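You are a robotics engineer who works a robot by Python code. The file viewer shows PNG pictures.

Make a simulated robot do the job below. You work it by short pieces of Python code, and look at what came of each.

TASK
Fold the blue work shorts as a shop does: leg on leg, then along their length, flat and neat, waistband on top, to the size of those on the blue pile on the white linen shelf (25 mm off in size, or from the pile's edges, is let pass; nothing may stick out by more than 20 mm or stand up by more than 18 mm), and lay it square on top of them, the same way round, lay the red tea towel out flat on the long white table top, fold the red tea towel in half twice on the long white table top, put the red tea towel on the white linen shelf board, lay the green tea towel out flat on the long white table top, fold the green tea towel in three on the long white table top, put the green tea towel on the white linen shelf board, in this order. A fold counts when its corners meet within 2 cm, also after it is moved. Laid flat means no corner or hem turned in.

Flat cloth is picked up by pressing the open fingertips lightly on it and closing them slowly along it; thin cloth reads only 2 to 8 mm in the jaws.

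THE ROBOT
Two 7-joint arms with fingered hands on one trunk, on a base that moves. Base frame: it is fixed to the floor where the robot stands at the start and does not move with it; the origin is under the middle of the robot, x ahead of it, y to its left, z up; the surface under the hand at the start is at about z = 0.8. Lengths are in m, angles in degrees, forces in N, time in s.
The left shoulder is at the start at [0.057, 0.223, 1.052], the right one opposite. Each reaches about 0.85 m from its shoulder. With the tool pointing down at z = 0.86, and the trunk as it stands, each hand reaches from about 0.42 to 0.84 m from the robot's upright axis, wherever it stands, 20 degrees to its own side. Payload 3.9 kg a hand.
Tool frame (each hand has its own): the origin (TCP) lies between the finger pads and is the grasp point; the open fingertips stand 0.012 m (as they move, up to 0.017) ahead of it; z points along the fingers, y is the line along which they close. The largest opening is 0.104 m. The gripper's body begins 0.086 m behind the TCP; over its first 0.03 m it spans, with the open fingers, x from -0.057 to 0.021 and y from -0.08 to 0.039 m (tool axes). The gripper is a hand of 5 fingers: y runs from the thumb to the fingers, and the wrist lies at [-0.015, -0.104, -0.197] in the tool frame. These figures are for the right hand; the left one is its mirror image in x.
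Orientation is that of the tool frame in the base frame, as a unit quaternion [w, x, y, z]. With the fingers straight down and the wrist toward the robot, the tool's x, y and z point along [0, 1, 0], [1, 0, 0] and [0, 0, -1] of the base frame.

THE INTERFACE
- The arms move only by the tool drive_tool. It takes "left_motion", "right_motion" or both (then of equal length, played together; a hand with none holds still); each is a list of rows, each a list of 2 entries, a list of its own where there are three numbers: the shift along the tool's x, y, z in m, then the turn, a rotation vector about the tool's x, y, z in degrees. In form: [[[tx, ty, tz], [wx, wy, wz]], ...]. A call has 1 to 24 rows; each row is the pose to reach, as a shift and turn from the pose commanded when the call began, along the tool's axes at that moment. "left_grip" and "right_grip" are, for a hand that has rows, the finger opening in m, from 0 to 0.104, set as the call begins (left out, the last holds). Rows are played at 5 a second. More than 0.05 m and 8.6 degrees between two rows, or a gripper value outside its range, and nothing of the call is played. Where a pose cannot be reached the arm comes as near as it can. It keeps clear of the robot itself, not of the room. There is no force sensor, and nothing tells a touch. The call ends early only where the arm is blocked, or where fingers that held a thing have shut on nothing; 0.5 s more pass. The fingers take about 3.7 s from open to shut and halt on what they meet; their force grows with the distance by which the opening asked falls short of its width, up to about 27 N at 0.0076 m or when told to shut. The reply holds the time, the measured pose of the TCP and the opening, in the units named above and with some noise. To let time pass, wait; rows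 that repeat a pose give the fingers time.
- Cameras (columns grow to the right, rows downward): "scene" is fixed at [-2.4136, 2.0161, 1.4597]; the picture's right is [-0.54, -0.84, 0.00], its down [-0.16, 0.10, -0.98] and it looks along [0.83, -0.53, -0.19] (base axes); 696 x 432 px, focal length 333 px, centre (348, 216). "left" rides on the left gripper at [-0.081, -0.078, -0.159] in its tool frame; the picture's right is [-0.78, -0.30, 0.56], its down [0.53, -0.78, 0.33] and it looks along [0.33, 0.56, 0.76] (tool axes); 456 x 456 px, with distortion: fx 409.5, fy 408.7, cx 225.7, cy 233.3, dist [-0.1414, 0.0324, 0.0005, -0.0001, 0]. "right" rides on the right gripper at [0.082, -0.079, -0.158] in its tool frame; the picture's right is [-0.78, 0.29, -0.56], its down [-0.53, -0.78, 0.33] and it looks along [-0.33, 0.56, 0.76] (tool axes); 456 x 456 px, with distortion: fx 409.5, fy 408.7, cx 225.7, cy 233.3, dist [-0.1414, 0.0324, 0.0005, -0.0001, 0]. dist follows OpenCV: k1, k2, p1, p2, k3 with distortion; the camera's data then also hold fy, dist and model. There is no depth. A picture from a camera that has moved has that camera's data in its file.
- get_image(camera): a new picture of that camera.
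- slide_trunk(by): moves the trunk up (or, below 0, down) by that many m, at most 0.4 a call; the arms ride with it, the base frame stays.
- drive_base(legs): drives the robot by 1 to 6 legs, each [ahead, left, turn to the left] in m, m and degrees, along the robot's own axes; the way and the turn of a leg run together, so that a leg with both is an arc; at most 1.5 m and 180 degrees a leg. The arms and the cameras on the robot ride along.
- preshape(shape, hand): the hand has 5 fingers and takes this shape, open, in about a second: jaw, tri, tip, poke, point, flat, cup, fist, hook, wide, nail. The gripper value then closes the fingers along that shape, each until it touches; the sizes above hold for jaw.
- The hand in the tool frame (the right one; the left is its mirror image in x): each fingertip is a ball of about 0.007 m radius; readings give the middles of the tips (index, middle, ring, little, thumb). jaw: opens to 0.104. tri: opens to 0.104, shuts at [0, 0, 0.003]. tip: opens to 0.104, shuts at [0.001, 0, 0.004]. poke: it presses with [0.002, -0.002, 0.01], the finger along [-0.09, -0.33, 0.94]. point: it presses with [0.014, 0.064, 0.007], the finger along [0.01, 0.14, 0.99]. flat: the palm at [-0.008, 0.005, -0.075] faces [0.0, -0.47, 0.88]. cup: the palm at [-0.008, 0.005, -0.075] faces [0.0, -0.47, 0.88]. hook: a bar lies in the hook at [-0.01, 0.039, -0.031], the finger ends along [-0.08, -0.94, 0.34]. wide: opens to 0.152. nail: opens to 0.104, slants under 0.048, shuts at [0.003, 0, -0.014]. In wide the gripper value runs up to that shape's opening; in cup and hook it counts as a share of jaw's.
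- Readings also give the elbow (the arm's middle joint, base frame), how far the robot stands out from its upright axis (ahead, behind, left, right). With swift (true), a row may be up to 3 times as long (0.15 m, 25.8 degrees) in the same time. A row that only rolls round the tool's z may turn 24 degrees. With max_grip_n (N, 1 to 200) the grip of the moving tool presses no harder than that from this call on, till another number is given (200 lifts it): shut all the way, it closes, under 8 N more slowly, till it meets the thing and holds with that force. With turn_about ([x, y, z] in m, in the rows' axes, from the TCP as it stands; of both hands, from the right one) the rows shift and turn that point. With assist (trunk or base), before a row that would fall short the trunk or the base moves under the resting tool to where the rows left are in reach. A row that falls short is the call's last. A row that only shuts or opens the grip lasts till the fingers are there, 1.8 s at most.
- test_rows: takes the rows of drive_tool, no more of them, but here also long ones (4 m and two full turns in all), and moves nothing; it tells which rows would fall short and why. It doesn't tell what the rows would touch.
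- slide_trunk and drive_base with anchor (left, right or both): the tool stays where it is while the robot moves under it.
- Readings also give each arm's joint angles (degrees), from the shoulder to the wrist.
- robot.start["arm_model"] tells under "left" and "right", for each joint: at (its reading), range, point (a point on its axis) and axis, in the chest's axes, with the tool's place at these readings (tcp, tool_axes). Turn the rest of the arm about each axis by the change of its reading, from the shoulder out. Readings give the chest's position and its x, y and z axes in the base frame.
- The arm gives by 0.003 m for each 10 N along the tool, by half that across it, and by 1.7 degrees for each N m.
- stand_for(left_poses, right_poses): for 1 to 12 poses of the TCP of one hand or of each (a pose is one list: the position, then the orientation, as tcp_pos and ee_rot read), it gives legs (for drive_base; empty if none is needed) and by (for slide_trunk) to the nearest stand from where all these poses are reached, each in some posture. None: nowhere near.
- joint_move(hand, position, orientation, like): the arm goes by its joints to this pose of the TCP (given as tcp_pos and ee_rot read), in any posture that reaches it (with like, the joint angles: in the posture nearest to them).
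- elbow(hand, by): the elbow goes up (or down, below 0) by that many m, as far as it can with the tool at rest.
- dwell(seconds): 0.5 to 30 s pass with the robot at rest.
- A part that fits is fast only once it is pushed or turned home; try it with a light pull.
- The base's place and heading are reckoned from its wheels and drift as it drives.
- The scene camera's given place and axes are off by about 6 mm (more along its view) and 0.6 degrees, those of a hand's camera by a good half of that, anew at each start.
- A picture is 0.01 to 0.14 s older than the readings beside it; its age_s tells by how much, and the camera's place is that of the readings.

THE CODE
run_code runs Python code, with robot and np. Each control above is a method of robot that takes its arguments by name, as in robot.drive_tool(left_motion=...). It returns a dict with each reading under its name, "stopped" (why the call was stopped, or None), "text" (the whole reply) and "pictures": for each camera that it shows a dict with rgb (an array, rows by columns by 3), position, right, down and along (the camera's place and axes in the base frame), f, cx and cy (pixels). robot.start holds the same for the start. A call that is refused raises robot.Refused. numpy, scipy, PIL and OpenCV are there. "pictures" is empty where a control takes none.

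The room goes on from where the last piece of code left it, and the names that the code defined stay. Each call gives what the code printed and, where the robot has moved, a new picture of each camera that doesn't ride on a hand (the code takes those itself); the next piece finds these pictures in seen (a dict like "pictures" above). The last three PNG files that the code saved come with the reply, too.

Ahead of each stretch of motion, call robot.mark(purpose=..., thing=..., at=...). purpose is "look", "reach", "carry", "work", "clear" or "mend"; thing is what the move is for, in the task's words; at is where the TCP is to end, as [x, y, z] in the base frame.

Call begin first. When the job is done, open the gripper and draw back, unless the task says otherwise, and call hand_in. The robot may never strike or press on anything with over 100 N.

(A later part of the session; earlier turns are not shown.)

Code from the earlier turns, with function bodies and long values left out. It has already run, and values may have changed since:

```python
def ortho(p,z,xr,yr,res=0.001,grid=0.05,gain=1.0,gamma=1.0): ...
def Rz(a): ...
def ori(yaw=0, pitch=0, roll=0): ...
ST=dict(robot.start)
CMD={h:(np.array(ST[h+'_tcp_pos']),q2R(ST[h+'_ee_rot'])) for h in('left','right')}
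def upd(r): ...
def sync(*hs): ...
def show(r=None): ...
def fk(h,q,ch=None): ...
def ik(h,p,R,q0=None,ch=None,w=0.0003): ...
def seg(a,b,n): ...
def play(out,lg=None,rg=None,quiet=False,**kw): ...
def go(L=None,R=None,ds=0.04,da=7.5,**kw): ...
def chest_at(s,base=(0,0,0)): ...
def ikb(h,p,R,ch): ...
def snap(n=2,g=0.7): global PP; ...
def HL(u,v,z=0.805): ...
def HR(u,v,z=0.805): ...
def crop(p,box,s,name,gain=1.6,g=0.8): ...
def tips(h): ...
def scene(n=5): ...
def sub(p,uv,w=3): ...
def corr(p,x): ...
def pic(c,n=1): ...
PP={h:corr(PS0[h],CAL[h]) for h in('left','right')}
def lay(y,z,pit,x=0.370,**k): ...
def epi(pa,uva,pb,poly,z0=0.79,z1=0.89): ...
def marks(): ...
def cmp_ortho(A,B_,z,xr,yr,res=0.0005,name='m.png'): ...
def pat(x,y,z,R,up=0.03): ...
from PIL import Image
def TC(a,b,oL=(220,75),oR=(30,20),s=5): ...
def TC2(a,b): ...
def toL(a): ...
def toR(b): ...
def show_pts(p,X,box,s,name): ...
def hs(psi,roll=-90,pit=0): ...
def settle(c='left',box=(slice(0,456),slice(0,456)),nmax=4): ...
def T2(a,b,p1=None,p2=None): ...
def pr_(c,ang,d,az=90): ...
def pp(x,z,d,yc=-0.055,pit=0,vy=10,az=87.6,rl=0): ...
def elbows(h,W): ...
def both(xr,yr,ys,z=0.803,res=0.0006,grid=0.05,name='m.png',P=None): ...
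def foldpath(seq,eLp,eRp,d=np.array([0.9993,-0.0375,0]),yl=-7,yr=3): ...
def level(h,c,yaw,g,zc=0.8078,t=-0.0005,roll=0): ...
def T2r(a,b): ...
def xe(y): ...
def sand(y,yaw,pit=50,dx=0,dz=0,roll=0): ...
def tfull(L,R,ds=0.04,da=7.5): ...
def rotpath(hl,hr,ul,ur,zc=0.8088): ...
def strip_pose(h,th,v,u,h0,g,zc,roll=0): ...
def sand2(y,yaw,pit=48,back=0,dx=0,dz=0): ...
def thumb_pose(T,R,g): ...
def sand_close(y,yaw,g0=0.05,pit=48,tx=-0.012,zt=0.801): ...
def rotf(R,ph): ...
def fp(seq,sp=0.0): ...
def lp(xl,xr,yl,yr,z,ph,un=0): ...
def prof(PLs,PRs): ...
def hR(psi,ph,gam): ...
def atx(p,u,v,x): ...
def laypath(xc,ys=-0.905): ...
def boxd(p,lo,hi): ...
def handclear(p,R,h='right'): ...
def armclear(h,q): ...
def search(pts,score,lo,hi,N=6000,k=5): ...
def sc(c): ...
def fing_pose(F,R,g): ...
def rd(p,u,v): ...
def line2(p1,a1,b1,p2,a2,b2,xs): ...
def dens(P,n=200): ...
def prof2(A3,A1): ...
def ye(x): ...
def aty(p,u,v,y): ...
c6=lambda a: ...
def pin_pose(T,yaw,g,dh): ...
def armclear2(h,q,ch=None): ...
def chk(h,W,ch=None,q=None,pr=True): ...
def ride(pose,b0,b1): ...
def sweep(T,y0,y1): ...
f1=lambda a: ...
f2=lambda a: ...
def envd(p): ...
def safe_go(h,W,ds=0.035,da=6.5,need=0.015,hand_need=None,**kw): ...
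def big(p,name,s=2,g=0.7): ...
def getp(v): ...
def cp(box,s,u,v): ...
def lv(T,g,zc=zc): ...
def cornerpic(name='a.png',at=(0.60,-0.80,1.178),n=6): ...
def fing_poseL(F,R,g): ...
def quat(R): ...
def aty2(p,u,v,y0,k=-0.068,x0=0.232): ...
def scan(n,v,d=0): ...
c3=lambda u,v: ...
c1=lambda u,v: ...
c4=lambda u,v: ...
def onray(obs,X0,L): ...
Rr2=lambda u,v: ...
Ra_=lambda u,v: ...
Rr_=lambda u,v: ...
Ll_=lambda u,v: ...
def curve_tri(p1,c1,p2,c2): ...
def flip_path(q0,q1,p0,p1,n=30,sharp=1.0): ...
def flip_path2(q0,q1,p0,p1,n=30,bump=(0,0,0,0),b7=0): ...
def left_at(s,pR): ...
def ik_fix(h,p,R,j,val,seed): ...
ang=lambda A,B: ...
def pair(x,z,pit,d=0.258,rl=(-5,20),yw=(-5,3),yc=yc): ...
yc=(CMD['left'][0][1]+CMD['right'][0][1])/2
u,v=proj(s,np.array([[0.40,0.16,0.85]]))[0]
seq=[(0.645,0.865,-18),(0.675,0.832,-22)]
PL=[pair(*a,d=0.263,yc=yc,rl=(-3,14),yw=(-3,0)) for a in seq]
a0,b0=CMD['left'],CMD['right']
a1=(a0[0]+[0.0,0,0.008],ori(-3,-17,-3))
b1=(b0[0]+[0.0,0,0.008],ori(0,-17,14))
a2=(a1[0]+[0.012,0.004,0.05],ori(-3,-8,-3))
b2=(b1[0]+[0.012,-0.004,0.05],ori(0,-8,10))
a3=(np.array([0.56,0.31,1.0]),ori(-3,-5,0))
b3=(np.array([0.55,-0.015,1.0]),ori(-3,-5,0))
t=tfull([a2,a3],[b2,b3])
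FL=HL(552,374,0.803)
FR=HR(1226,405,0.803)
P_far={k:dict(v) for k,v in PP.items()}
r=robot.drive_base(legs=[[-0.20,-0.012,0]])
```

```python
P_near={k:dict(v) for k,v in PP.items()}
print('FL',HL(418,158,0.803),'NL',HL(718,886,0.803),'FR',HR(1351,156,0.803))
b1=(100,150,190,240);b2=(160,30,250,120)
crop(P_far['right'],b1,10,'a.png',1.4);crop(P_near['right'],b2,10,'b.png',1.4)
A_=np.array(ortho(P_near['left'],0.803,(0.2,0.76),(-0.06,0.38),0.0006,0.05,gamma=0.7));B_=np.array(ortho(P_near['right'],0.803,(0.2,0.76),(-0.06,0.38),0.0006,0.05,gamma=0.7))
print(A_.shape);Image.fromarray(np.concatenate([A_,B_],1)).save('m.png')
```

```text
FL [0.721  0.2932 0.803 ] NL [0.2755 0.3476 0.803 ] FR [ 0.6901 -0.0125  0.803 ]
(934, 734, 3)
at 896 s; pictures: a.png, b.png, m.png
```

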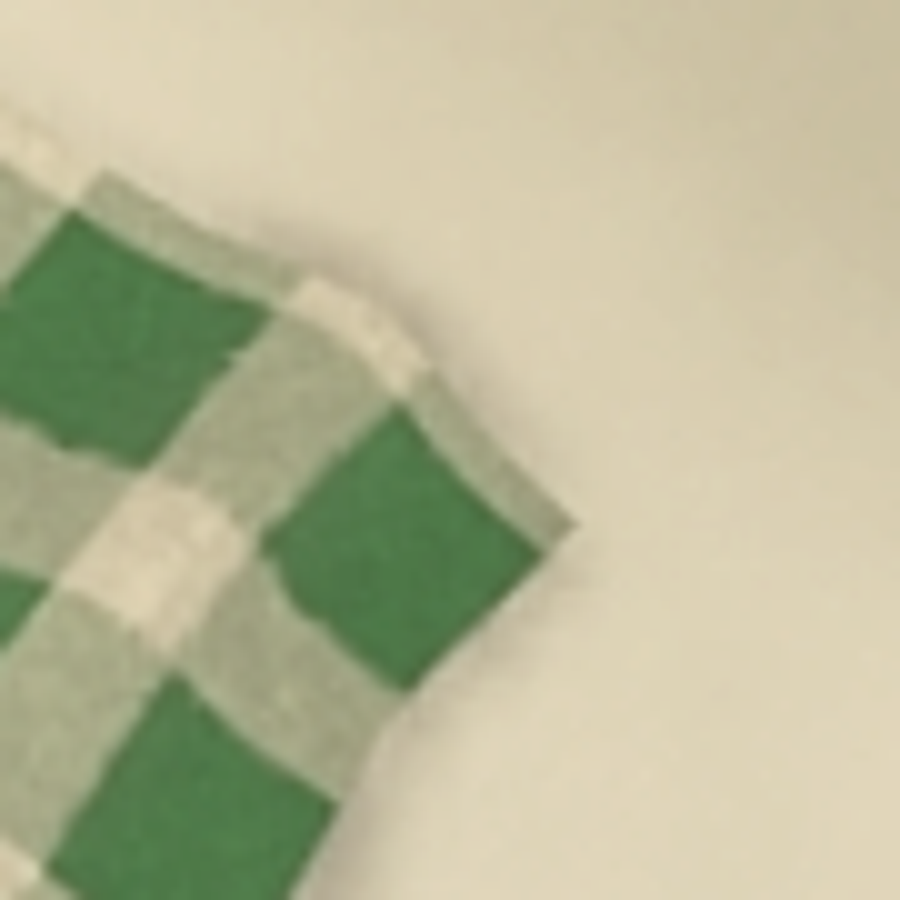

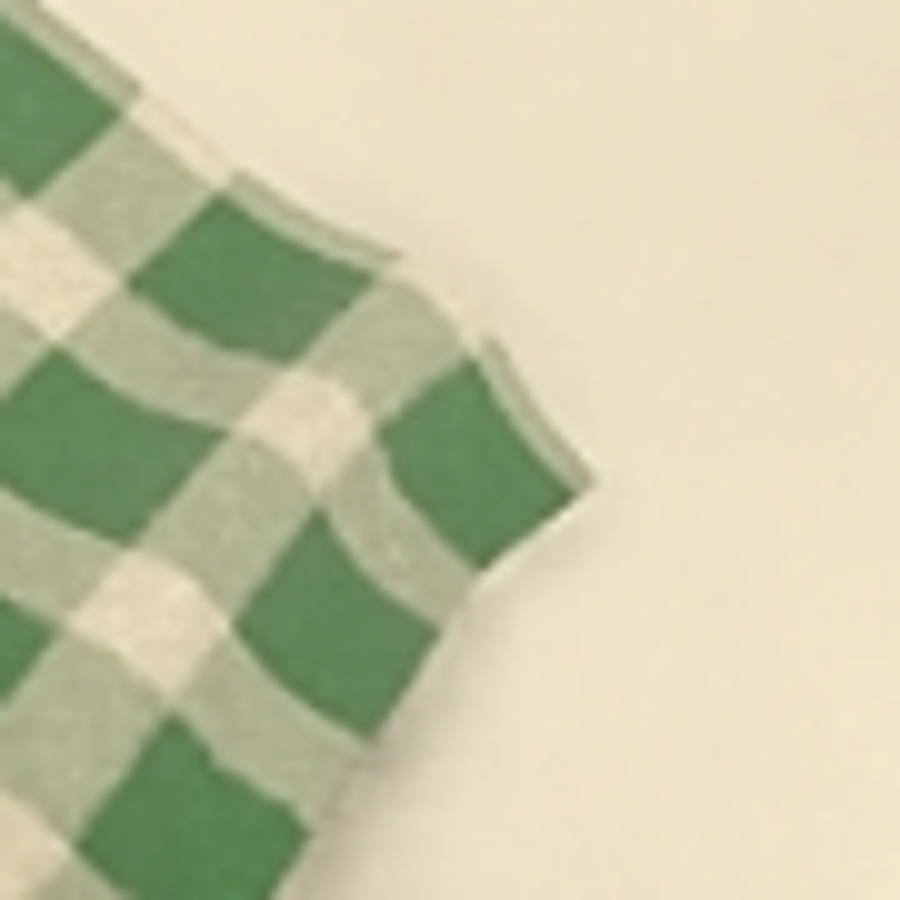

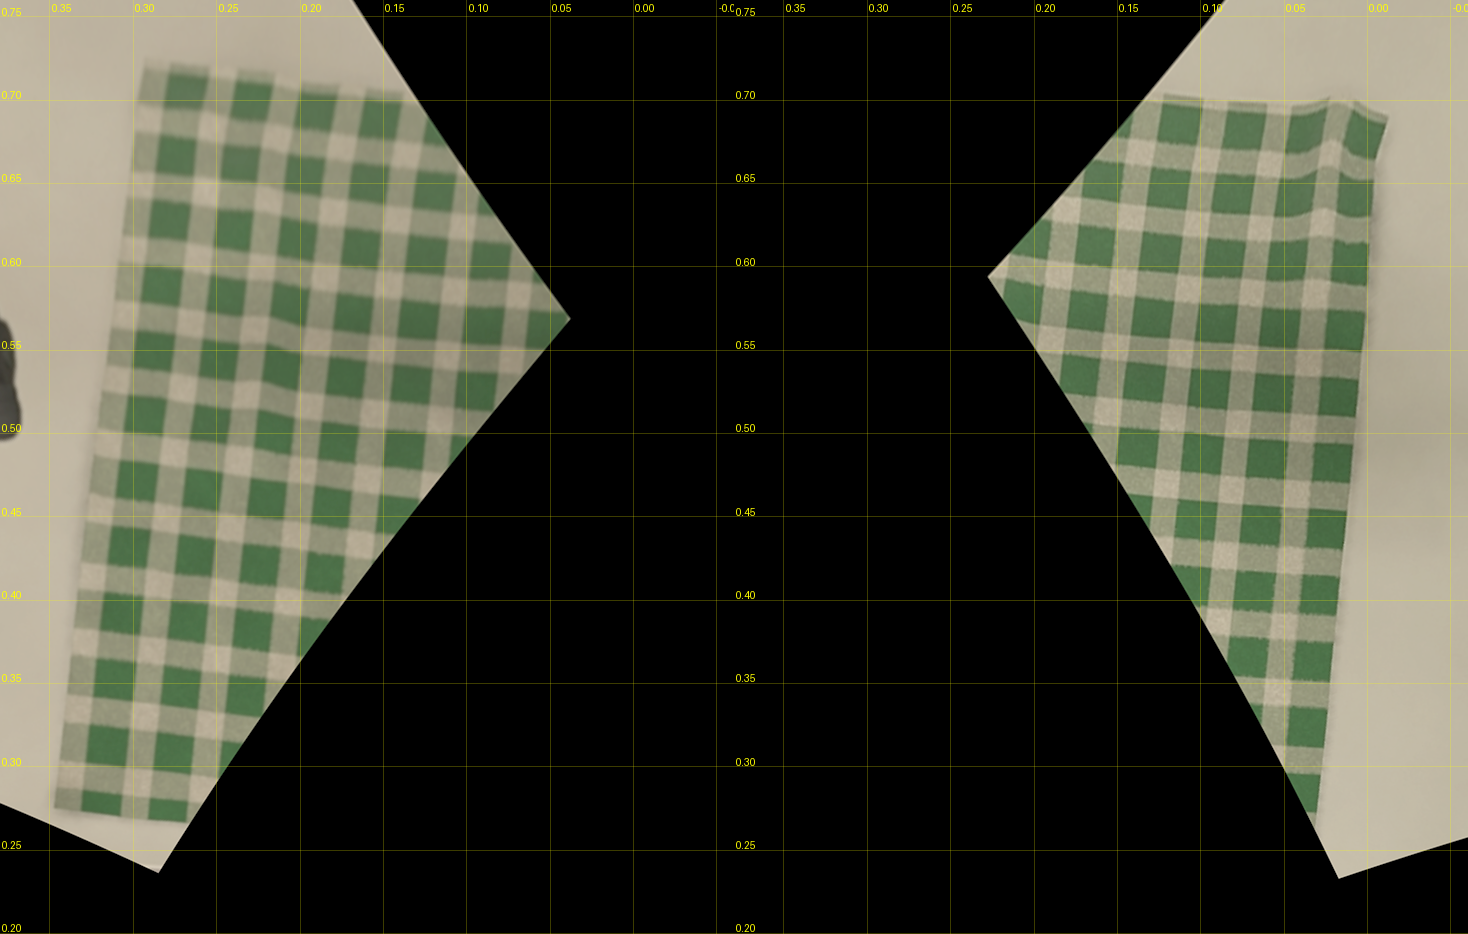

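```python
a=(np.array([0.315,0.305,0.93]),ori(-6,0,0));b=(np.array([0.288,0.075,0.93]),ori(-6,0,0))
t=tfull([a],[b]);print(t)
if t.startswith('every'):
    go([a],[b]);snap(4)
    A_=np.array(ortho(PP['left'],0.802,(0.17,0.45),(-0.02,0.40),0.0005,0.05,gamma=0.7));B_=np.array(ortho(PP['right'],0.802,(0.17,0.45),(-0.02,0.40),0.0005,0.05,gamma=0.7))
    Image.fromarray(np.concatenate([A_,B_],1)).save('m.png')
```

```text
every row is in reach
t 898.3 stop None base [-0.1857, 0.1579, -3.7] chest [-0.2011, 0.158, 1.1533] trunk [-0.268, 0.123]
  left [0.3164 0.3056 0.93  ] err [0.0014 0.0006 0.    ] 0.2 gap 0.0607 q [91.9, 51.0, -92.7, 116.4, 53.3, -71.7, 69.6]
  right [0.289  0.0738 0.929 ] err [ 0.001  -0.0012 -0.001 ] 0.1 gap 0.0595 q [120.5, 19.3, -126.2, 112.4, -116.5, 60.0, -74.4]
at 898 s; pictures: scene, h.png, m.png
```

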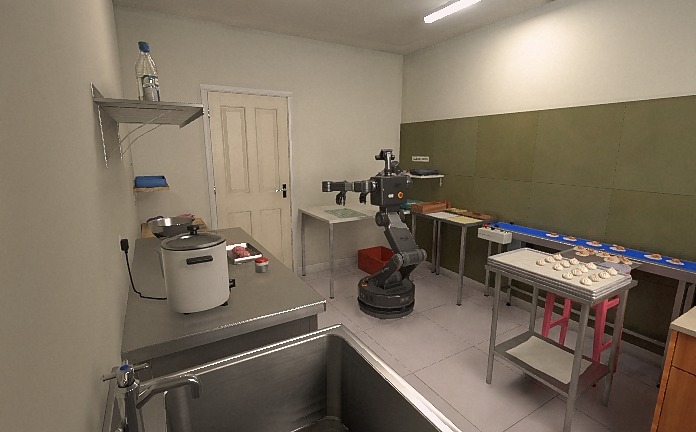

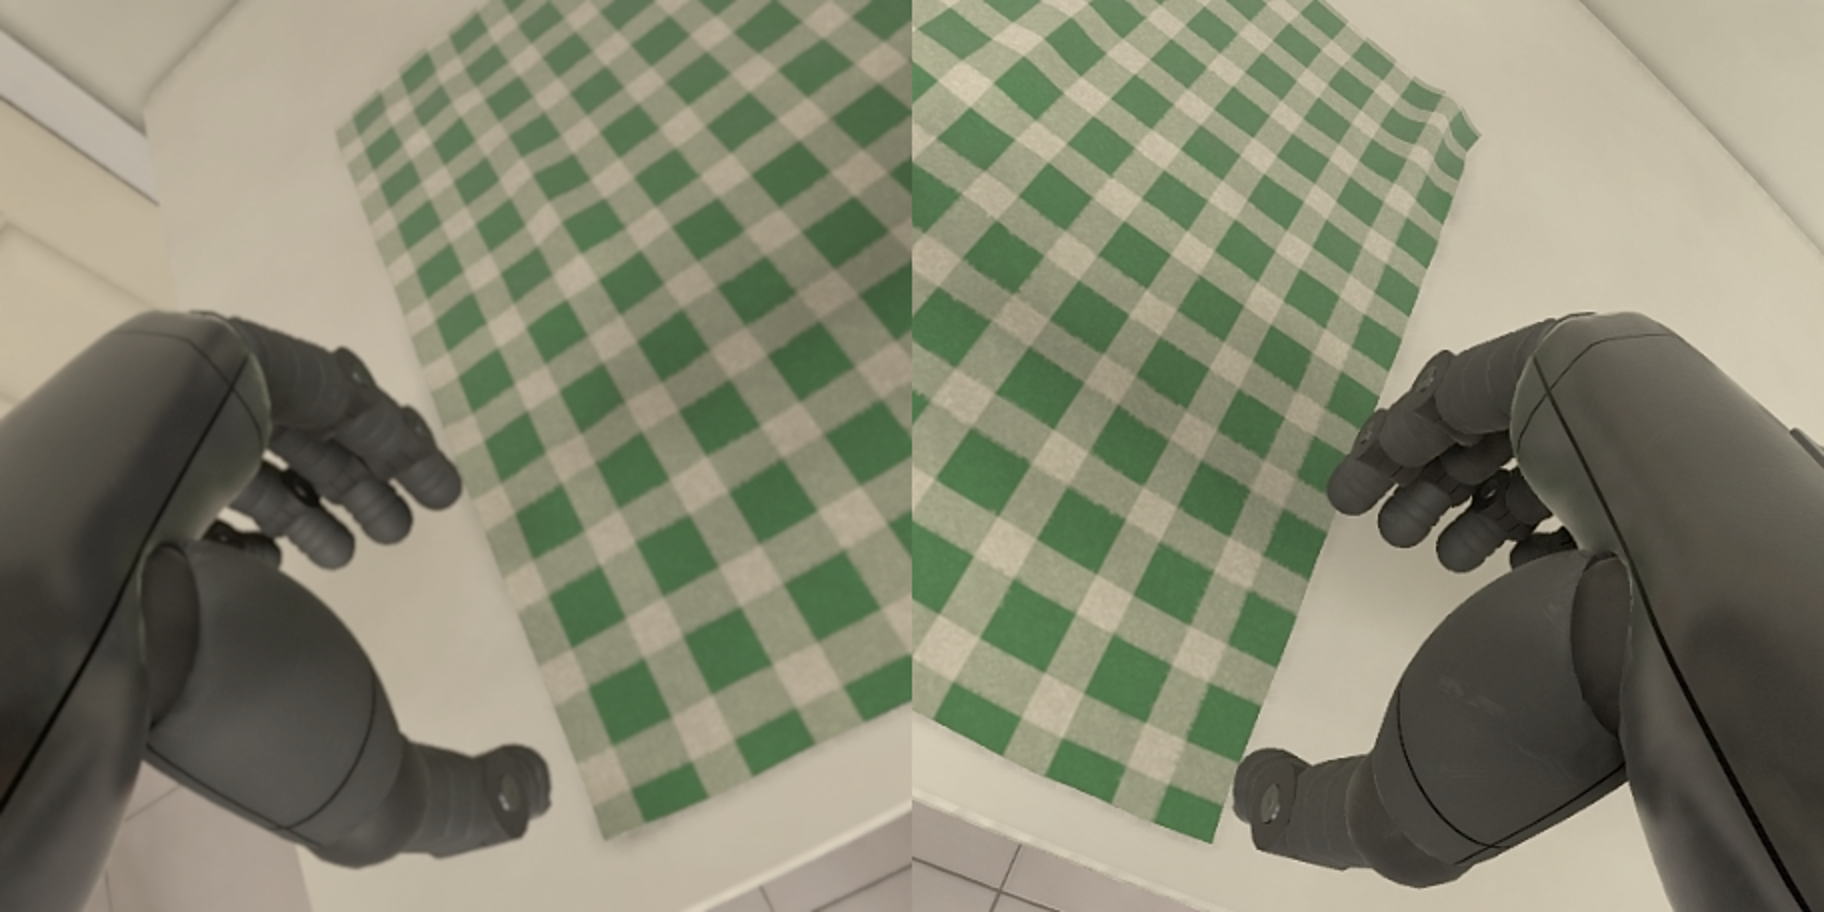

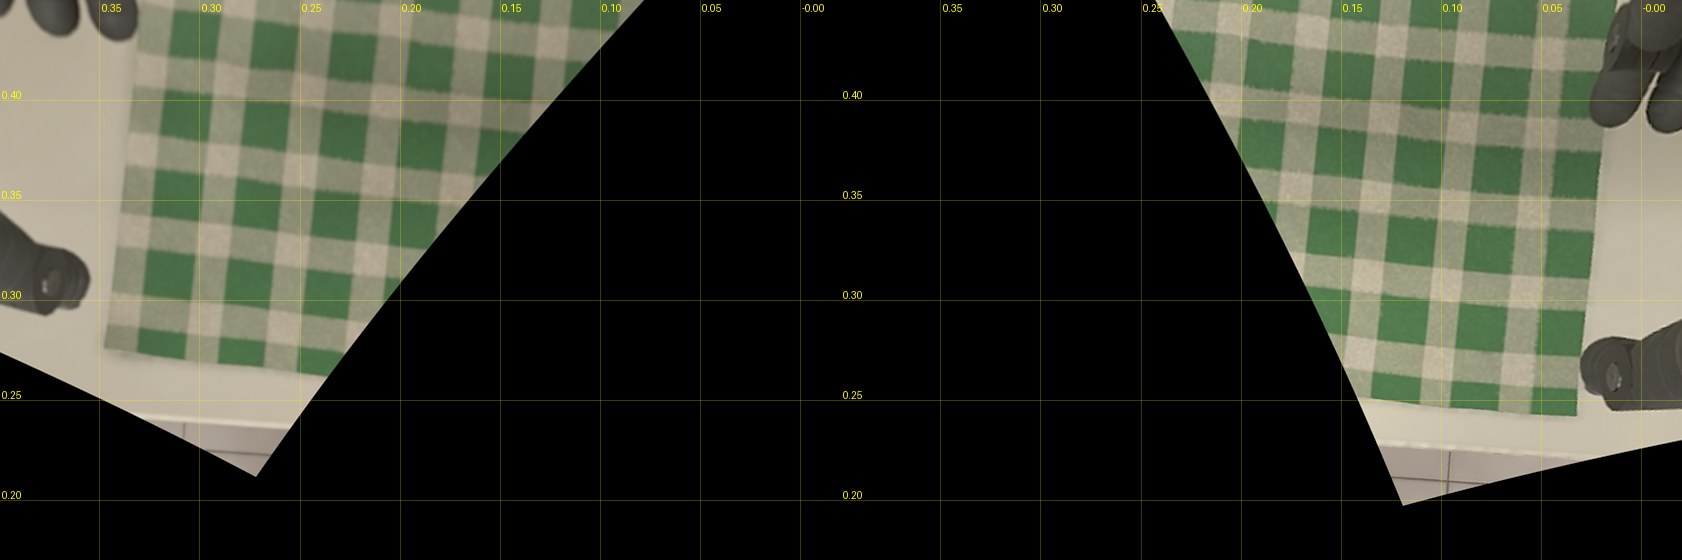

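```python
def xe(y): return 0.219+0.064*y
NL=np.array([0.276,0.3475,0]);NR=np.array([0.2418,0.032,0]);C0=np.array([0.482,0.165,0])
hv=Rz(-6.2)@[1,0,0];lv=Rz(-6.2)@[0,1,0]
cL=NL+0.085*hv-0.05*lv;cR=NR+0.085*hv+0.05*lv
def mv(p,f=1): return Rz(2.5*f)@(p-C0)+C0+f*np.array([-0.0535,0.0035,0])
for p_ in(NL,NR): x=mv(p_);print(x.round(4),(xe(x[1])-x[0]).round(4))
gs=0.06
L0=level('left',cL,-6.2,gs);R0=level('right',cR,-6.2,gs);L1=level('left',mv(cL),-3.7,gs);R1=level('right',mv(cR),-3.7,gs)
upp=lambda P_,h:(P_[0]+[0,0,h],P_[1])
t=tfull([upp(L0,0.02),L0,L1,upp(L1,0.03)],[upp(R0,0.02),R0,R1,upp(R1,0.03)]);print(t)
if t.startswith('every'):
    robot.mark(purpose='work',thing='green tea towel',at=L1[0].tolist())
    go([upp(L0,0.02),L0,L1,upp(L1,0.03)],[upp(R0,0.02),R0,R1,upp(R1,0.03)],ds=[0.035,0.007,0.009,0.015],max_grip_n=27)
    yL=mv(NL)[1]-0.028;yR=mv(NR)[1]+0.028;print(yL,yR)
    a=(np.array([0.205,yL,0.87]),ori(-3.7,25,0));b=(np.array([0.19,yR,0.87]),ori(-3.7,25,0))
    t=tfull([a],[b]);print(t)
    if t.startswith('every'):
        robot.mark(purpose='reach',thing='green tea towel',at=[xe(yL)-0.012,yL,0.805])
        go([a],[b]);snap(3)
```

```text
[0.2147 0.3418 0.    ] 0.0261
[0.1943 0.0251 0.    ] 0.0263
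every row is in reach
t 901.9 stop None base [-0.1857, 0.1579, -3.7] chest [-0.2014, 0.1579, 1.1529] trunk [-0.268, 0.123]
  left [0.2973 0.287  0.8414] err [0.001  0.0005 0.0002] 0.2 gap 0.0605 q [81.0, 47.1, -97.1, 116.8, 37.1, -70.4, 81.7]
  right [0.2828 0.0684 0.8407] err [ 0.0004 -0.0012 -0.0005] 0.2 gap 0.0602 q [104.5, 21.5, -125.2, 111.1, -134.1, 62.8, -70.9]
0.31384070664142977 0.053149209684459214
every row is in reach
t 903.5 stop None base [-0.1857, 0.1579, -3.7] chest [-0.2019, 0.1581, 1.1537] trunk [-0.268, 0.123]
  left [0.2069 0.3141 0.8693] err [ 0.0019  0.0003 -0.0007] 0.3 gap 0.0605 q [69.1, 58.3, -106.6, 143.8, -10.5, -86.0, 99.5]
  right [0.1902 0.0521 0.869 ] err [ 0.0002 -0.001  -0.001 ] 0.3 gap 0.06 q [103.9, 13.3, -138.6, 137.9, -163.5, 99.7, -37.4]
at 903 s; pictures: scene, h.png
```

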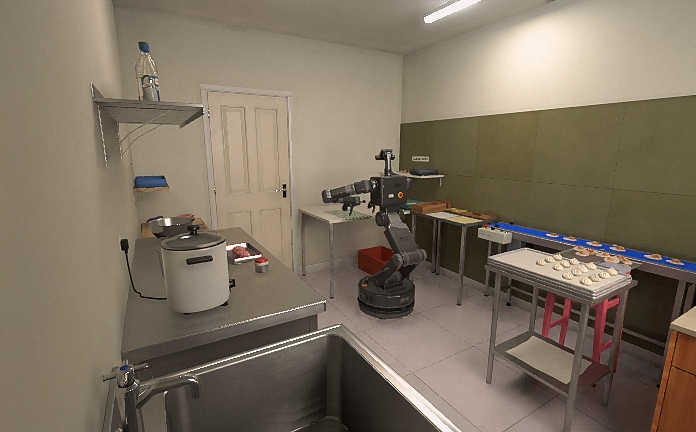

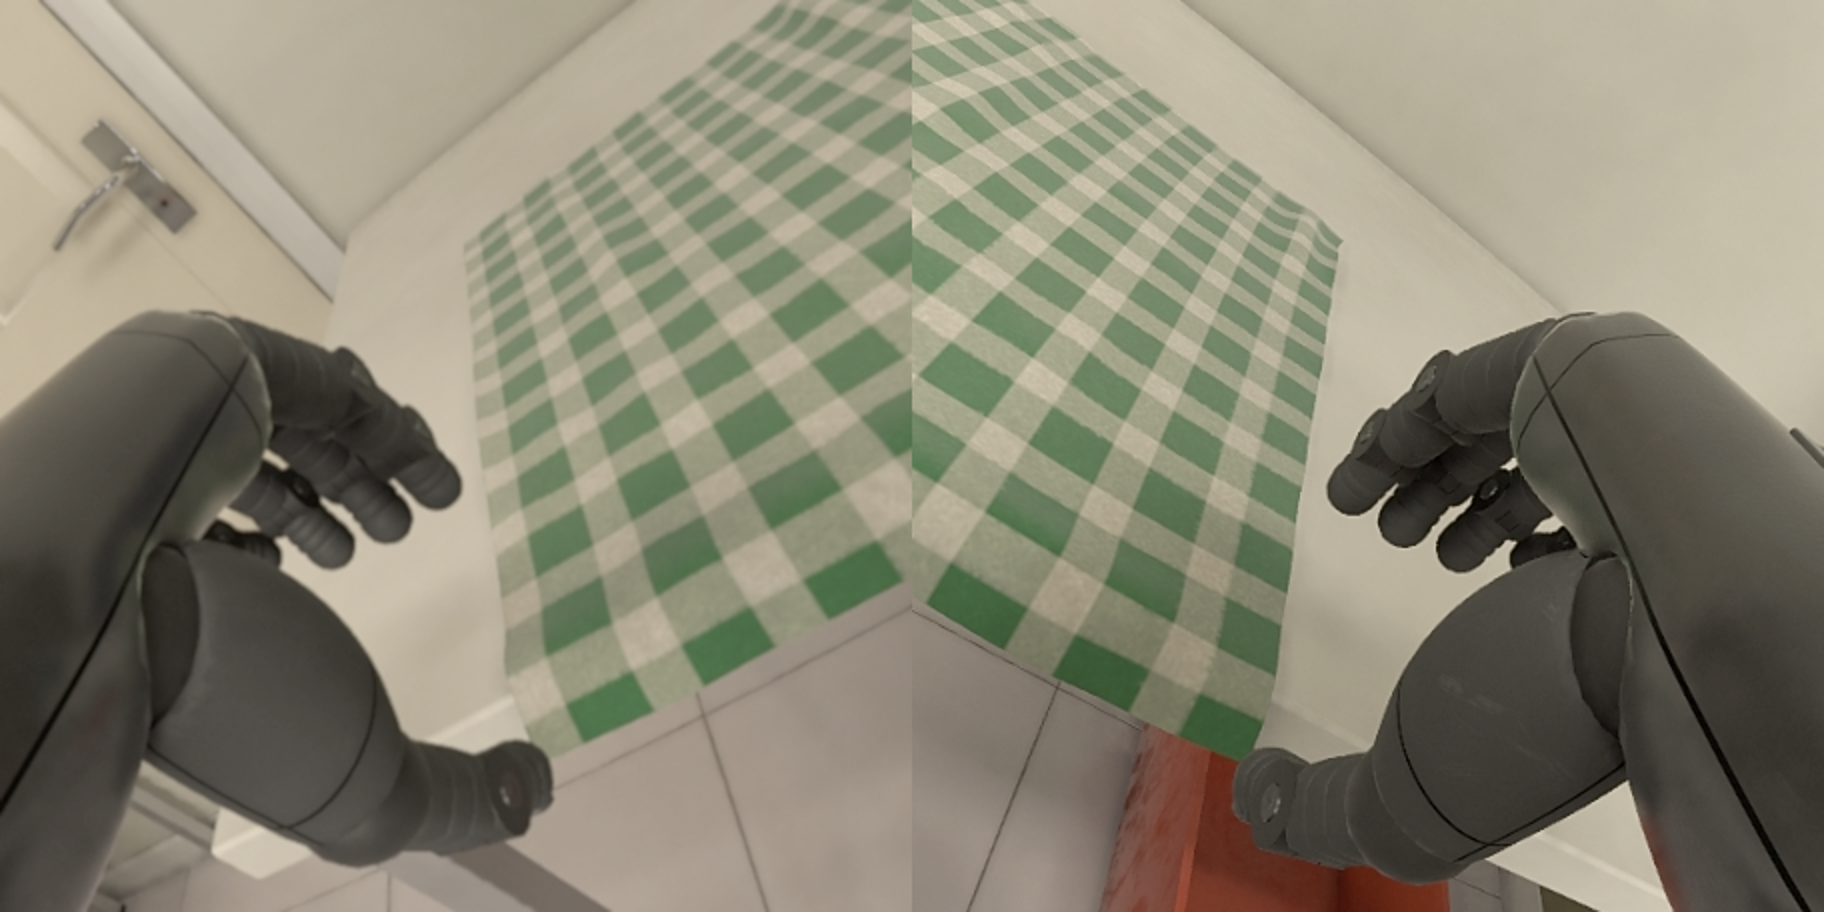

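```python
A_=np.array(ortho(PP['left'],0.803,(0.17,0.70),(-0.04,0.38),0.0006,0.05,gamma=0.7));B_=np.array(ortho(PP['right'],0.803,(0.17,0.70),(-0.04,0.38),0.0006,0.05,gamma=0.7))
Image.fromarray(np.concatenate([A_,B_],1)).save('m.png')
for z in(0.803,0.795,0.79): print(z,HL(548,757,z),HL(585,742,z),HL(905,580,z),HR(1257,768,z),HR(1180,735,z))
print('FL',HL(464,245,0.803),'FR',HR(1343,241,0.805))
pl_,rl_=sand_close(yL,-3.7,0.06);pr0,rr_=sand_close(yR,-3.7,0.06)
print(pl_[0][0],rl_[-1][0])
print(tfull(pl_+[rl_[-1]],pr0+[rr_[-1]]))
for bx in(-0.186,-0.22,-0.25):
  for tz in(0.0,0.088,0.213):
    ch=chest_at(tz,(bx,0.158,-3.7));res=[]
    for PL_,PR_ in[(pl_[0],pr0[0]),((np.array([0.50,0.295,0.828]),ori(-3.7,-20,0)),(np.array([0.483,0.035,0.828]),ori(-3.7,-20,0)))]:
        res.append((ikb('left',*PL_,ch)[1:],ikb('right',*PR_,ch)[1:]))
    print(bx,tz,res)
```

```text
0.803 [0.2112 0.3306 0.803 ] [0.2092 0.3183 0.803 ] [0.2006 0.2241 0.803 ] [0.19  0.03  0.803] [0.1902 0.0552 0.803 ]
0.795 [0.218  0.3348 0.795 ] [0.216  0.3218 0.795 ] [0.2069 0.2233 0.795 ] [0.1959 0.0251 0.795 ] [0.1962 0.0515 0.795 ]
0.79 [0.2223 0.3373 0.79  ] [0.2202 0.3241 0.79  ] [0.2109 0.2228 0.79  ] [0.1996 0.0221 0.79  ] [0.1999 0.0492 0.79  ]
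FL [0.6574 0.3056 0.803 ] FR [6.289e-01 1.000e-04 8.050e-01]
[0.24823498 0.31234372 0.8112469 ] [0.23053677 0.31361754 0.80932412]
right hand would fall short: row 2, 3, 4, 5 (row 2: joint 3, 5 at its end (1 is at the shoulder); short by 0.019 m and 6.0 degrees; another posture of the arm reaches the last pose; with assist the robot looks for a place from which the rows are in reach)
-0.186 0.0 [((0.0023, 0.4), (0.0, 0.0)), ((0.0, 0.0), (0.0, 0.0))]
-0.186 0.088 [((0.0, 0.0), (0.0001, 0.0)), ((0.0, 0.0), (0.0, 0.0))]
-0.186 0.213 [((0.0, 0.0), (0.0, 0.0)), ((0.0248, 6.5), (0.0315, 8.0))]
-0.22 0.0 [((0.0, 0.0), (0.0, 0.0)), ((0.0, 0.0), (0.0017, 0.5))]
-0.22 0.088 [((0.0, 0.0), (0.0001, 0.0)), ((0.0088, 2.7), (0.0148, 4.4))]
-0.22 0.213 [((0.0, 0.0), (0.0, 0.0)), ((0.0433, 10.7), (0.0505, 12.2))]
-0.25 0.0 [((0.0, 0.0), (0.0, 0.0)), ((0.0095, 3.0), (0.0153, 4.8))]
-0.25 0.088 [((0.0, 0.0), (0.0001, 0.0)), ((0.0232, 6.8), (0.0295, 8.5))]
-0.25 0.213 [((0.0, 0.0), (0.0, 0.0)), ((0.0608, 14.3), (0.0685, 15.7))]
at 903 s; pictures: scene, m.png
```

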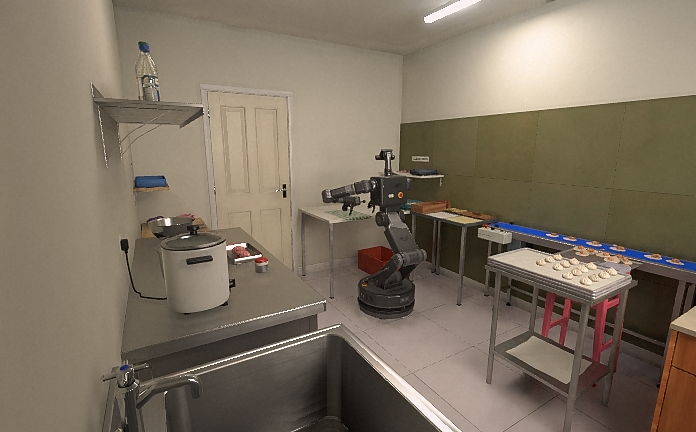

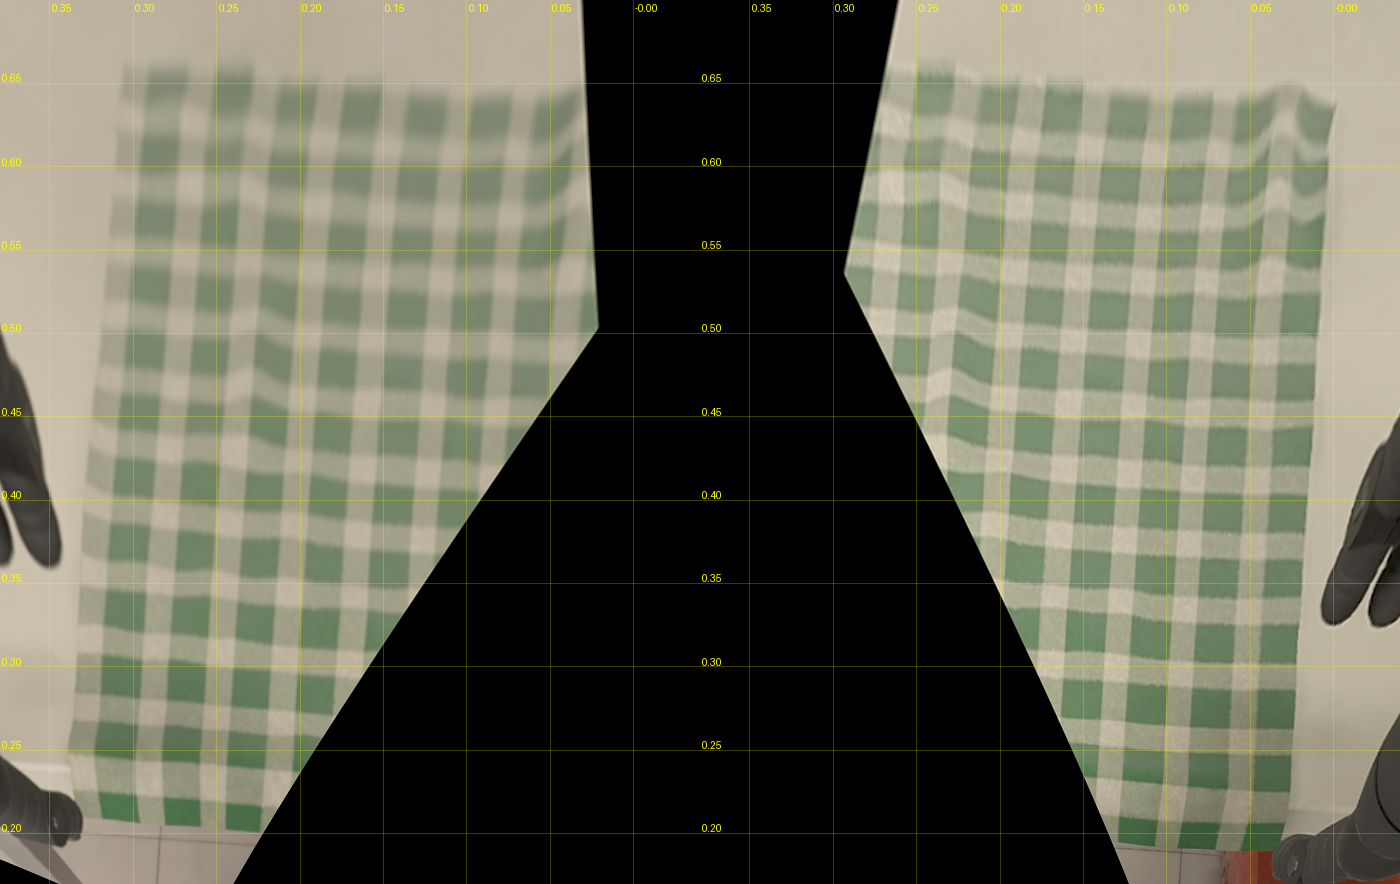

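```python
qs=np.array(ST['right_joint angles'],float)
tgt=(np.array([0.20,0.05,0.90]),ori(-3.7,25,0))
qn,e,ea=ik('right',*tgt,[69,58,-100,140,0,-86,99]);print(qn,e,ea)
for s_ in np.linspace(0,1,11):
    q=qs+(qn-qs)*s_;p,R_,pts=fk('right',q);cam=p+R_@np.array([0.082,-0.079,-0.158]);print(s_.round(1),p.round(3),'z',R_[:,2].round(2),'cam',cam.round(2),'wr',pts[5].round(2))
```

```text
[  70.   35.  -98.  139.    0. -105.   97.] 0.0 0.0
0.0 [0.189 0.052 0.87 ] z [ 0.42 -0.02 -0.91] cam [0.06 0.14 0.98] wr [0.01 0.05 1.  ]
0.1 [0.106 0.081 0.808] z [-0.03  0.21 -0.98] cam [0.06 0.15 0.99] wr [0.01 0.05 1.01]
0.2 [0.014 0.126 0.797] z [-0.37  0.51 -0.78] cam [0.07 0.14 0.98] wr [0.01 0.06 1.01]
0.3 [-0.055  0.182  0.834] z [-0.44  0.79 -0.42] cam [0.08 0.13 0.97] wr [0.01 0.06 1.01]
0.4 [-0.077  0.237  0.902] z [-0.23  0.97 -0.09] cam [0.07 0.11 0.94] wr [0.01 0.06 1.02]
0.5 [-0.047  0.276  0.971] z [0.15 0.99 0.06] cam [0.04 0.11 0.93] wr [0.01 0.06 1.02]
0.6 [0.023 0.287 1.018] z [ 0.52  0.85 -0.  ] cam [0.   0.11 0.93] wr [0.01 0.06 1.02]
0.7 [0.107 0.264 1.027] z [ 0.75  0.63 -0.23] cam [-0.02  0.13  0.95] wr [0.01 0.06 1.03]
0.8 [0.177 0.21  1.   ] z [ 0.77  0.38 -0.51] cam [-0.01  0.15  0.99] wr [0.02 0.06 1.03]
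0.9 [0.212 0.133 0.95 ] z [ 0.65  0.15 -0.75] cam [0.03 0.16 1.01] wr [0.02 0.05 1.03]
1.0 [0.204 0.045 0.9  ] z [ 0.43 -0.04 -0.9 ] cam [0.07 0.14 1.01] wr [0.02 0.05 1.03]
at 903 s; pictures: none, as the robot has not moved
```

```python
for st,en in[((np.array([0.30,-0.05,1.0]),ori(10,50,0)),(np.array([0.27,0.0,0.97]),ori(5,45,0))),((np.array([0.36,-0.05,1.02]),ori(20,65,0)),(np.array([0.30,0.0,0.98]),ori(10,55,0)))]:
    qa,e,ea=ik('right',*st,qs);qn,e2,ea2=ik('right',*en,[70,45,-90,130,20,-70,90]);print(qa,e,ea,qn,e2,ea2,tfull(None,[st])[:100])
    for s_ in np.linspace(0,1,9):
        q=qa+(qn-qa)*s_;p,R_,pts=fk('right',q);cam=p+R_@np.array([0.082,-0.079,-0.158]);print('  ',s_.round(1),p.round(3),'z',R_[:,2].round(2),'cam',cam.round(2),'wr',pts[5].round(2))
```

```text
[  10.   21.   -5.  133. -162.   48. -170.] 0.0029 2.1 [ 68.  53. -91. 138. -19. -77.  91.] 0.0 0.0 right hand would fall short: row 1, 2, 3, 4, 5 (row 1: joint 3, 5 at its end (1 is at the shoulder);
   0.0 [ 0.299 -0.05   1.001] z [ 0.74  0.17 -0.64] cam [ 0.11 -0.01  1.04] wr [ 0.09 -0.11  1.05]
   0.1 [0.255 0.076 1.093] z [ 0.49  0.82 -0.29] cam [0.08 0.   1.13] wr [ 0.1  -0.08  1.07]
   0.2 [0.183 0.131 1.175] z [-0.01  0.97  0.23] cam [ 0.08 -0.03  1.18] wr [ 0.1  -0.05  1.08]
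   0.4 [0.145 0.128 1.232] z [-0.24  0.64  0.73] cam [ 0.13 -0.06  1.17] wr [ 0.09 -0.03  1.08]
   0.5 [0.161 0.107 1.25 ] z [0.05 0.21 0.98] cam [ 0.18 -0.03  1.12] wr [ 0.08 -0.01  1.08]
   0.6 [0.21  0.093 1.22 ] z [ 0.6  -0.03  0.8 ] cam [0.18 0.02 1.04] wr [ 0.08 -0.01  1.07]
   0.8 [0.255 0.082 1.149] z [ 0.96 -0.05  0.27] cam [0.13 0.06 1.  ] wr [ 0.07 -0.01  1.06]
   0.9 [0.276 0.055 1.06 ] z [ 0.95  0.   -0.32] cam [0.09 0.08 1.  ] wr [ 0.06 -0.02  1.05]
   1.0 [0.271 0.002 0.975] z [ 0.71  0.06 -0.7 ] cam [0.1  0.07 1.03] wr [ 0.06 -0.03  1.04]
[  18.   34.  -15.  116. -162.   15. -159.] 0.0 0.0 [ 65.  55. -91. 131. -34. -65.  99.] 0.0 0.0 right hand would fall short: row 1, 2, 3, 4, 5, 6, 7 (row 1: joint 3, 5 at its end (1 is at the shou
   0.0 [ 0.361 -0.052  1.028] z [ 0.86  0.31 -0.41] cam [ 0.17 -0.04  1.02] wr [ 0.16 -0.14  1.01]
   0.1 [0.312 0.039 1.088] z [ 0.52  0.84 -0.14] cam [ 0.13 -0.04  1.1 ] wr [ 0.16 -0.11  1.03]
   0.2 [0.261 0.076 1.146] z [0.09 0.94 0.32] cam [ 0.14 -0.08  1.14] wr [ 0.15 -0.08  1.03]
   0.4 [0.238 0.073 1.187] z [-0.06  0.64  0.77] cam [ 0.19 -0.1   1.13] wr [ 0.15 -0.06  1.04]
   0.5 [0.25  0.055 1.196] z [0.17 0.21 0.96] cam [ 0.23 -0.09  1.07] wr [ 0.14 -0.05  1.03]
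   0.6 [0.279 0.04  1.168] z [ 0.61 -0.09  0.78] cam [ 0.23 -0.04  1.  ] wr [ 0.12 -0.04  1.03]
   0.8 [0.303 0.032 1.112] z [ 0.94 -0.15  0.31] cam [0.18 0.01 0.96] wr [ 0.11 -0.04  1.02]
   0.9 [0.31  0.022 1.045] z [ 0.97 -0.04 -0.22] cam [0.13 0.05 0.97] wr [ 0.1  -0.04  1.02]
   1.0 [0.3   0.002 0.981] z [ 0.81  0.14 -0.57] cam [0.11 0.05 1.01] wr [ 0.08 -0.05  1.01]
at 903 s; pictures: scene
```

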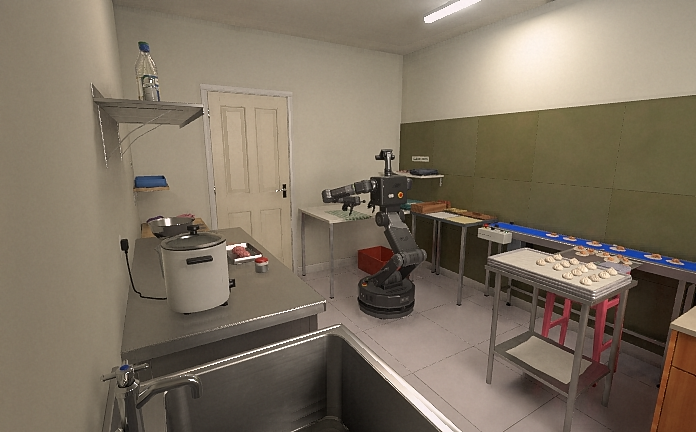

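```python
for st,en in[((np.array([0.36,-0.05,1.0]),ori(0,10,0)),(np.array([0.25,0.02,0.96]),ori(0,40,0))),((np.array([0.42,-0.03,1.0]),ori(0,20,0)),(np.array([0.27,0.02,0.96]),ori(0,45,0)))]:
    qa,e,ea=ik('right',*st,[120,25,-126,100,-120,55,-80]);qn,e2,ea2=ik('right',*en,[70,45,-90,130,20,-70,90]);print(qa,e,ea,qn,e2,ea2,tfull(None,[st])[:100])
    for s_ in np.linspace(0,1,9):
        q=qa+(qn-qa)*s_;p,R_,pts=fk('right',q);cam=p+R_@np.array([0.082,-0.079,-0.158]);print('  ',s_.round(1),p.round(3),'z',R_[:,2].round(2),'cam',cam.round(2),'wr',pts[5].round(2),'el',pts[3].round(2))
```

```text
[ 128.   39. -131.  109. -121.   47.  -97.] 0.0 0.0 [ 70.  45. -93. 140. -13. -92.  91.] 0.0 0.0 every row is in reach
   0.0 [ 0.359 -0.049  1.003] z [ 0.17  0.   -0.98] cam [0.25 0.03 1.14] wr [ 0.22 -0.06  1.18] el [ 0.04 -0.27  1.29]
   0.1 [0.297 0.074 0.981] z [-0.06  0.62 -0.78] cam [0.25 0.05 1.17] wr [ 0.2  -0.05  1.15] el [ 0.05 -0.28  1.26]
   0.2 [0.248 0.158 1.018] z [-0.13  0.97 -0.22] cam [0.26 0.03 1.16] wr [ 0.18 -0.03  1.12] el [ 0.06 -0.28  1.23]
   0.4 [0.233 0.193 1.074] z [0.11 0.93 0.34] cam [0.27 0.01 1.11] wr [ 0.16 -0.02  1.1 ] el [ 0.06 -0.28  1.2 ]
   0.5 [0.247 0.185 1.113] z [0.53 0.62 0.58] cam [0.24 0.   1.04] wr [ 0.14 -0.01  1.08] el [ 0.07 -0.29  1.17]
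   0.6 [0.272 0.15  1.114] z [0.88 0.26 0.39] cam [0.18 0.03 0.99] wr [ 0.11 -0.    1.06] el [ 0.06 -0.29  1.14]
   0.8 [0.287 0.106 1.08 ] z [ 1.    0.02 -0.05] cam [0.12 0.07 0.98] wr [0.09 0.   1.06] el [ 0.06 -0.29  1.11]
   0.9 [0.281 0.063 1.025] z [ 0.88 -0.05 -0.48] cam [0.09 0.1  1.  ] wr [0.07 0.01 1.05] el [ 0.05 -0.3   1.08]
   1.0 [0.251 0.02  0.965] z [ 0.65  0.01 -0.76] cam [0.09 0.1  1.03] wr [0.04 0.   1.05] el [ 0.04 -0.3   1.05]
[ 121.   33. -129.  101. -137.   45.  -86.] 0.0 0.0 [ 68.  45. -94. 136. -20. -88.  92.] 0.0 0.0 every row is in reach
   0.0 [ 0.42  -0.025  1.   ] z [ 0.34  0.   -0.94] cam [0.29 0.06 1.12] wr [ 0.25 -0.04  1.15] el [ 0.07 -0.25  1.27]
   0.1 [0.346 0.087 0.961] z [ 0.03  0.61 -0.79] cam [0.28 0.07 1.14] wr [ 0.23 -0.03  1.12] el [ 0.08 -0.25  1.24]
   0.2 [0.284 0.168 0.987] z [-0.09  0.96 -0.26] cam [0.29 0.04 1.14] wr [ 0.21 -0.02  1.09] el [ 0.08 -0.26  1.21]
   0.4 [0.255 0.204 1.041] z [0.09 0.95 0.31] cam [0.29 0.02 1.09] wr [ 0.19 -0.01  1.07] el [ 0.08 -0.27  1.18]
   0.5 [0.261 0.197 1.084] z [0.49 0.66 0.58] cam [0.26 0.01 1.02] wr [ 0.16 -0.    1.05] el [ 0.08 -0.27  1.15]
   0.6 [0.282 0.162 1.095] z [0.85 0.29 0.43] cam [0.2  0.04 0.97] wr [0.13 0.   1.04] el [ 0.07 -0.28  1.12]
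   0.8 [0.299 0.115 1.069] z [1.   0.04 0.02] cam [0.14 0.07 0.96] wr [0.11 0.01 1.03] el [ 0.06 -0.29  1.09]
   0.9 [0.296 0.067 1.019] z [ 0.91 -0.04 -0.41] cam [0.11 0.1  0.98] wr [0.08 0.01 1.03] el [ 0.05 -0.29  1.07]
   1.0 [0.269 0.02  0.96 ] z [ 0.71  0.01 -0.71] cam [0.1  0.1  1.02] wr [0.06 0.   1.03] el [ 0.03 -0.3   1.05]
at 903 s; pictures: scene
```

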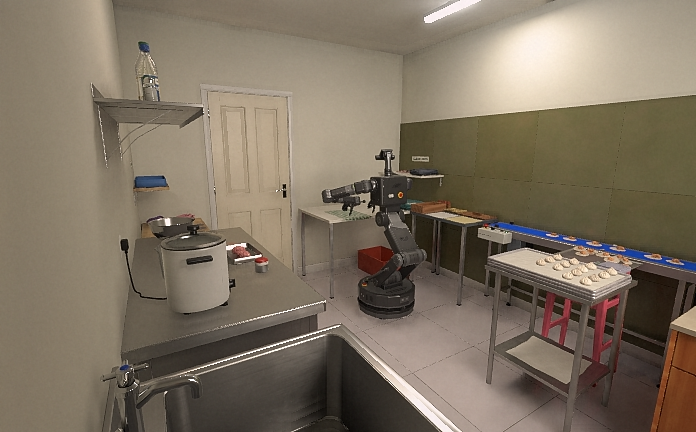

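```python
st=(np.array([0.36,-0.04,1.0]),ori(0,10,0));en=(np.array([0.26,0.06,0.98]),ori(0,40,0))
qn,e2,ea2=ik('right',*en,[70,45,-93,138,-13,-90,90]);print(qn,e2,ea2)
robot.mark(purpose='reach',thing='green tea towel',at=[xe(yR)-0.012,yR,0.805])
go(None,[st],rg=0.07)
try:
    r=robot.joint_move(hand='right',position=en[0].tolist(),orientation=list(quat(en[1])),like=[float(x) for x in qn]);upd(r);sync('left','right');show();print(r['text'][:300])
except robot.Refused as e: print('refused',e)
```

```text
[ 72.  36. -90. 137.  -8. -98.  88.] 0.0 0.0
t 905.9 stop None base [-0.1857, 0.1579, -3.7] chest [-0.2021, 0.1575, 1.154] trunk [-0.268, 0.123]
  left [0.2071 0.3133 0.8694] err [ 0.0021 -0.0005 -0.0006] 0.2 gap 0.0605 q [69.1, 58.2, -106.6, 143.7, -10.4, -86.0, 99.5]
  right [ 0.3599 -0.0413  0.9987] err [-0.0001 -0.0013 -0.0013] 0.2 gap 0.0685 q [123.1, 40.4, -124.7, 109.0, -122.9, 51.3, -98.5]
t 911.1 stop None base [-0.1857, 0.1579, -3.7] chest [-0.2023, 0.1579, 1.1532] trunk [-0.268, 0.123]
  left [0.2069 0.3136 0.8694] err [0. 0. 0.] 0.0 gap 0.0605 q [69.2, 58.2, -106.5, 143.9, -10.3, -86.0, 99.4]
  right [0.2605 0.0603 0.9798] err [0. 0. 0.] 0.0 gap 0.0685 q [67.6, 35.4, -85.7, 136.8, -9.9, -97.2, 83.8]
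clock: 911.1
left_tcp_pos: [0.2069, 0.3136, 0.8694]
left_ee_rot: [0.159, 0.711, 0.669, 0.149]
left_finger_gap: 0.0605
left_shape: jaw
left_fingertips: [[-0.0057, 0.0369, 0.0042], [0.011, 0.0378, 0.0033], [0.0284, 0.0381, -0.0004], [0.0433, 0.0386, -0.0124], [0.0004, -0.0378, 0.0033]]
left_joint angl
at 911 s; pictures: scene
```

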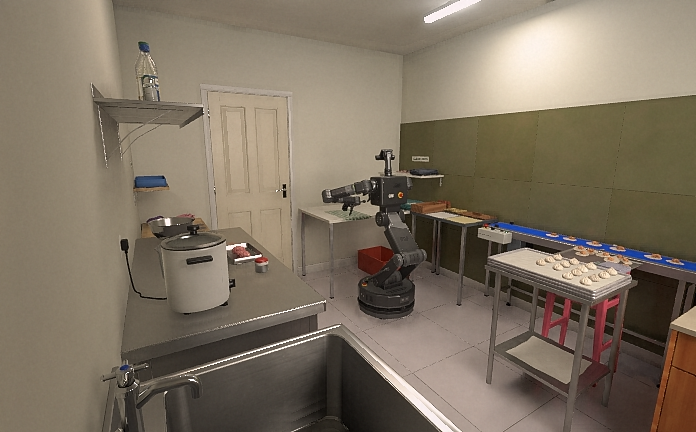

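```python
yL,yR=0.318,0.046;g0=0.07;Rs=ori(-3.7,48,0)
def approach(y,zlow):
    return [thumb_pose([xe(y)-0.042,y,0.815],ori(-3.7,42,0),g0),thumb_pose([xe(y)-0.034,y,zlow],Rs,g0),thumb_pose([xe(y)-0.0105,y,zlow],Rs,g0),thumb_pose([xe(y)-0.0105,y,0.785],Rs,g0)]
AL=approach(yL,0.764);AR=approach(yR,0.770)
t=tfull(AL,AR);print(t)
if t.startswith('every'):
    go(AL,AR,ds=[0.04,0.025,0.012,0.008],lg=g0,rg=g0,max_grip_n=20);snap(3);print(tips('left')[[0,4]],tips('right')[[0,4]])
```

```text
every row is in reach
t 913.8 stop None base [-0.1857, 0.1579, -3.7] chest [-0.2026, 0.1579, 1.1534] trunk [-0.268, 0.123]
  left [0.2539 0.3162 0.8199] err [-0.0014 -0.0001  0.0009] 0.4 gap 0.07 q [57.6, 51.8, -113.5, 123.2, -47.5, -86.2, 114.8]
  right [0.2378 0.044  0.8193] err [-0.0001 -0.0003  0.0003] 0.2 gap 0.0688 q [49.7, 34.5, -103.8, 118.4, -45.3, -93.6, 103.1]
[[0.2843 0.3077 0.8485]
 [0.2263 0.3181 0.7868]] [[0.2701 0.0482 0.8479]
 [0.2113 0.0462 0.7855]]
at 914 s; pictures: scene, h.png
```

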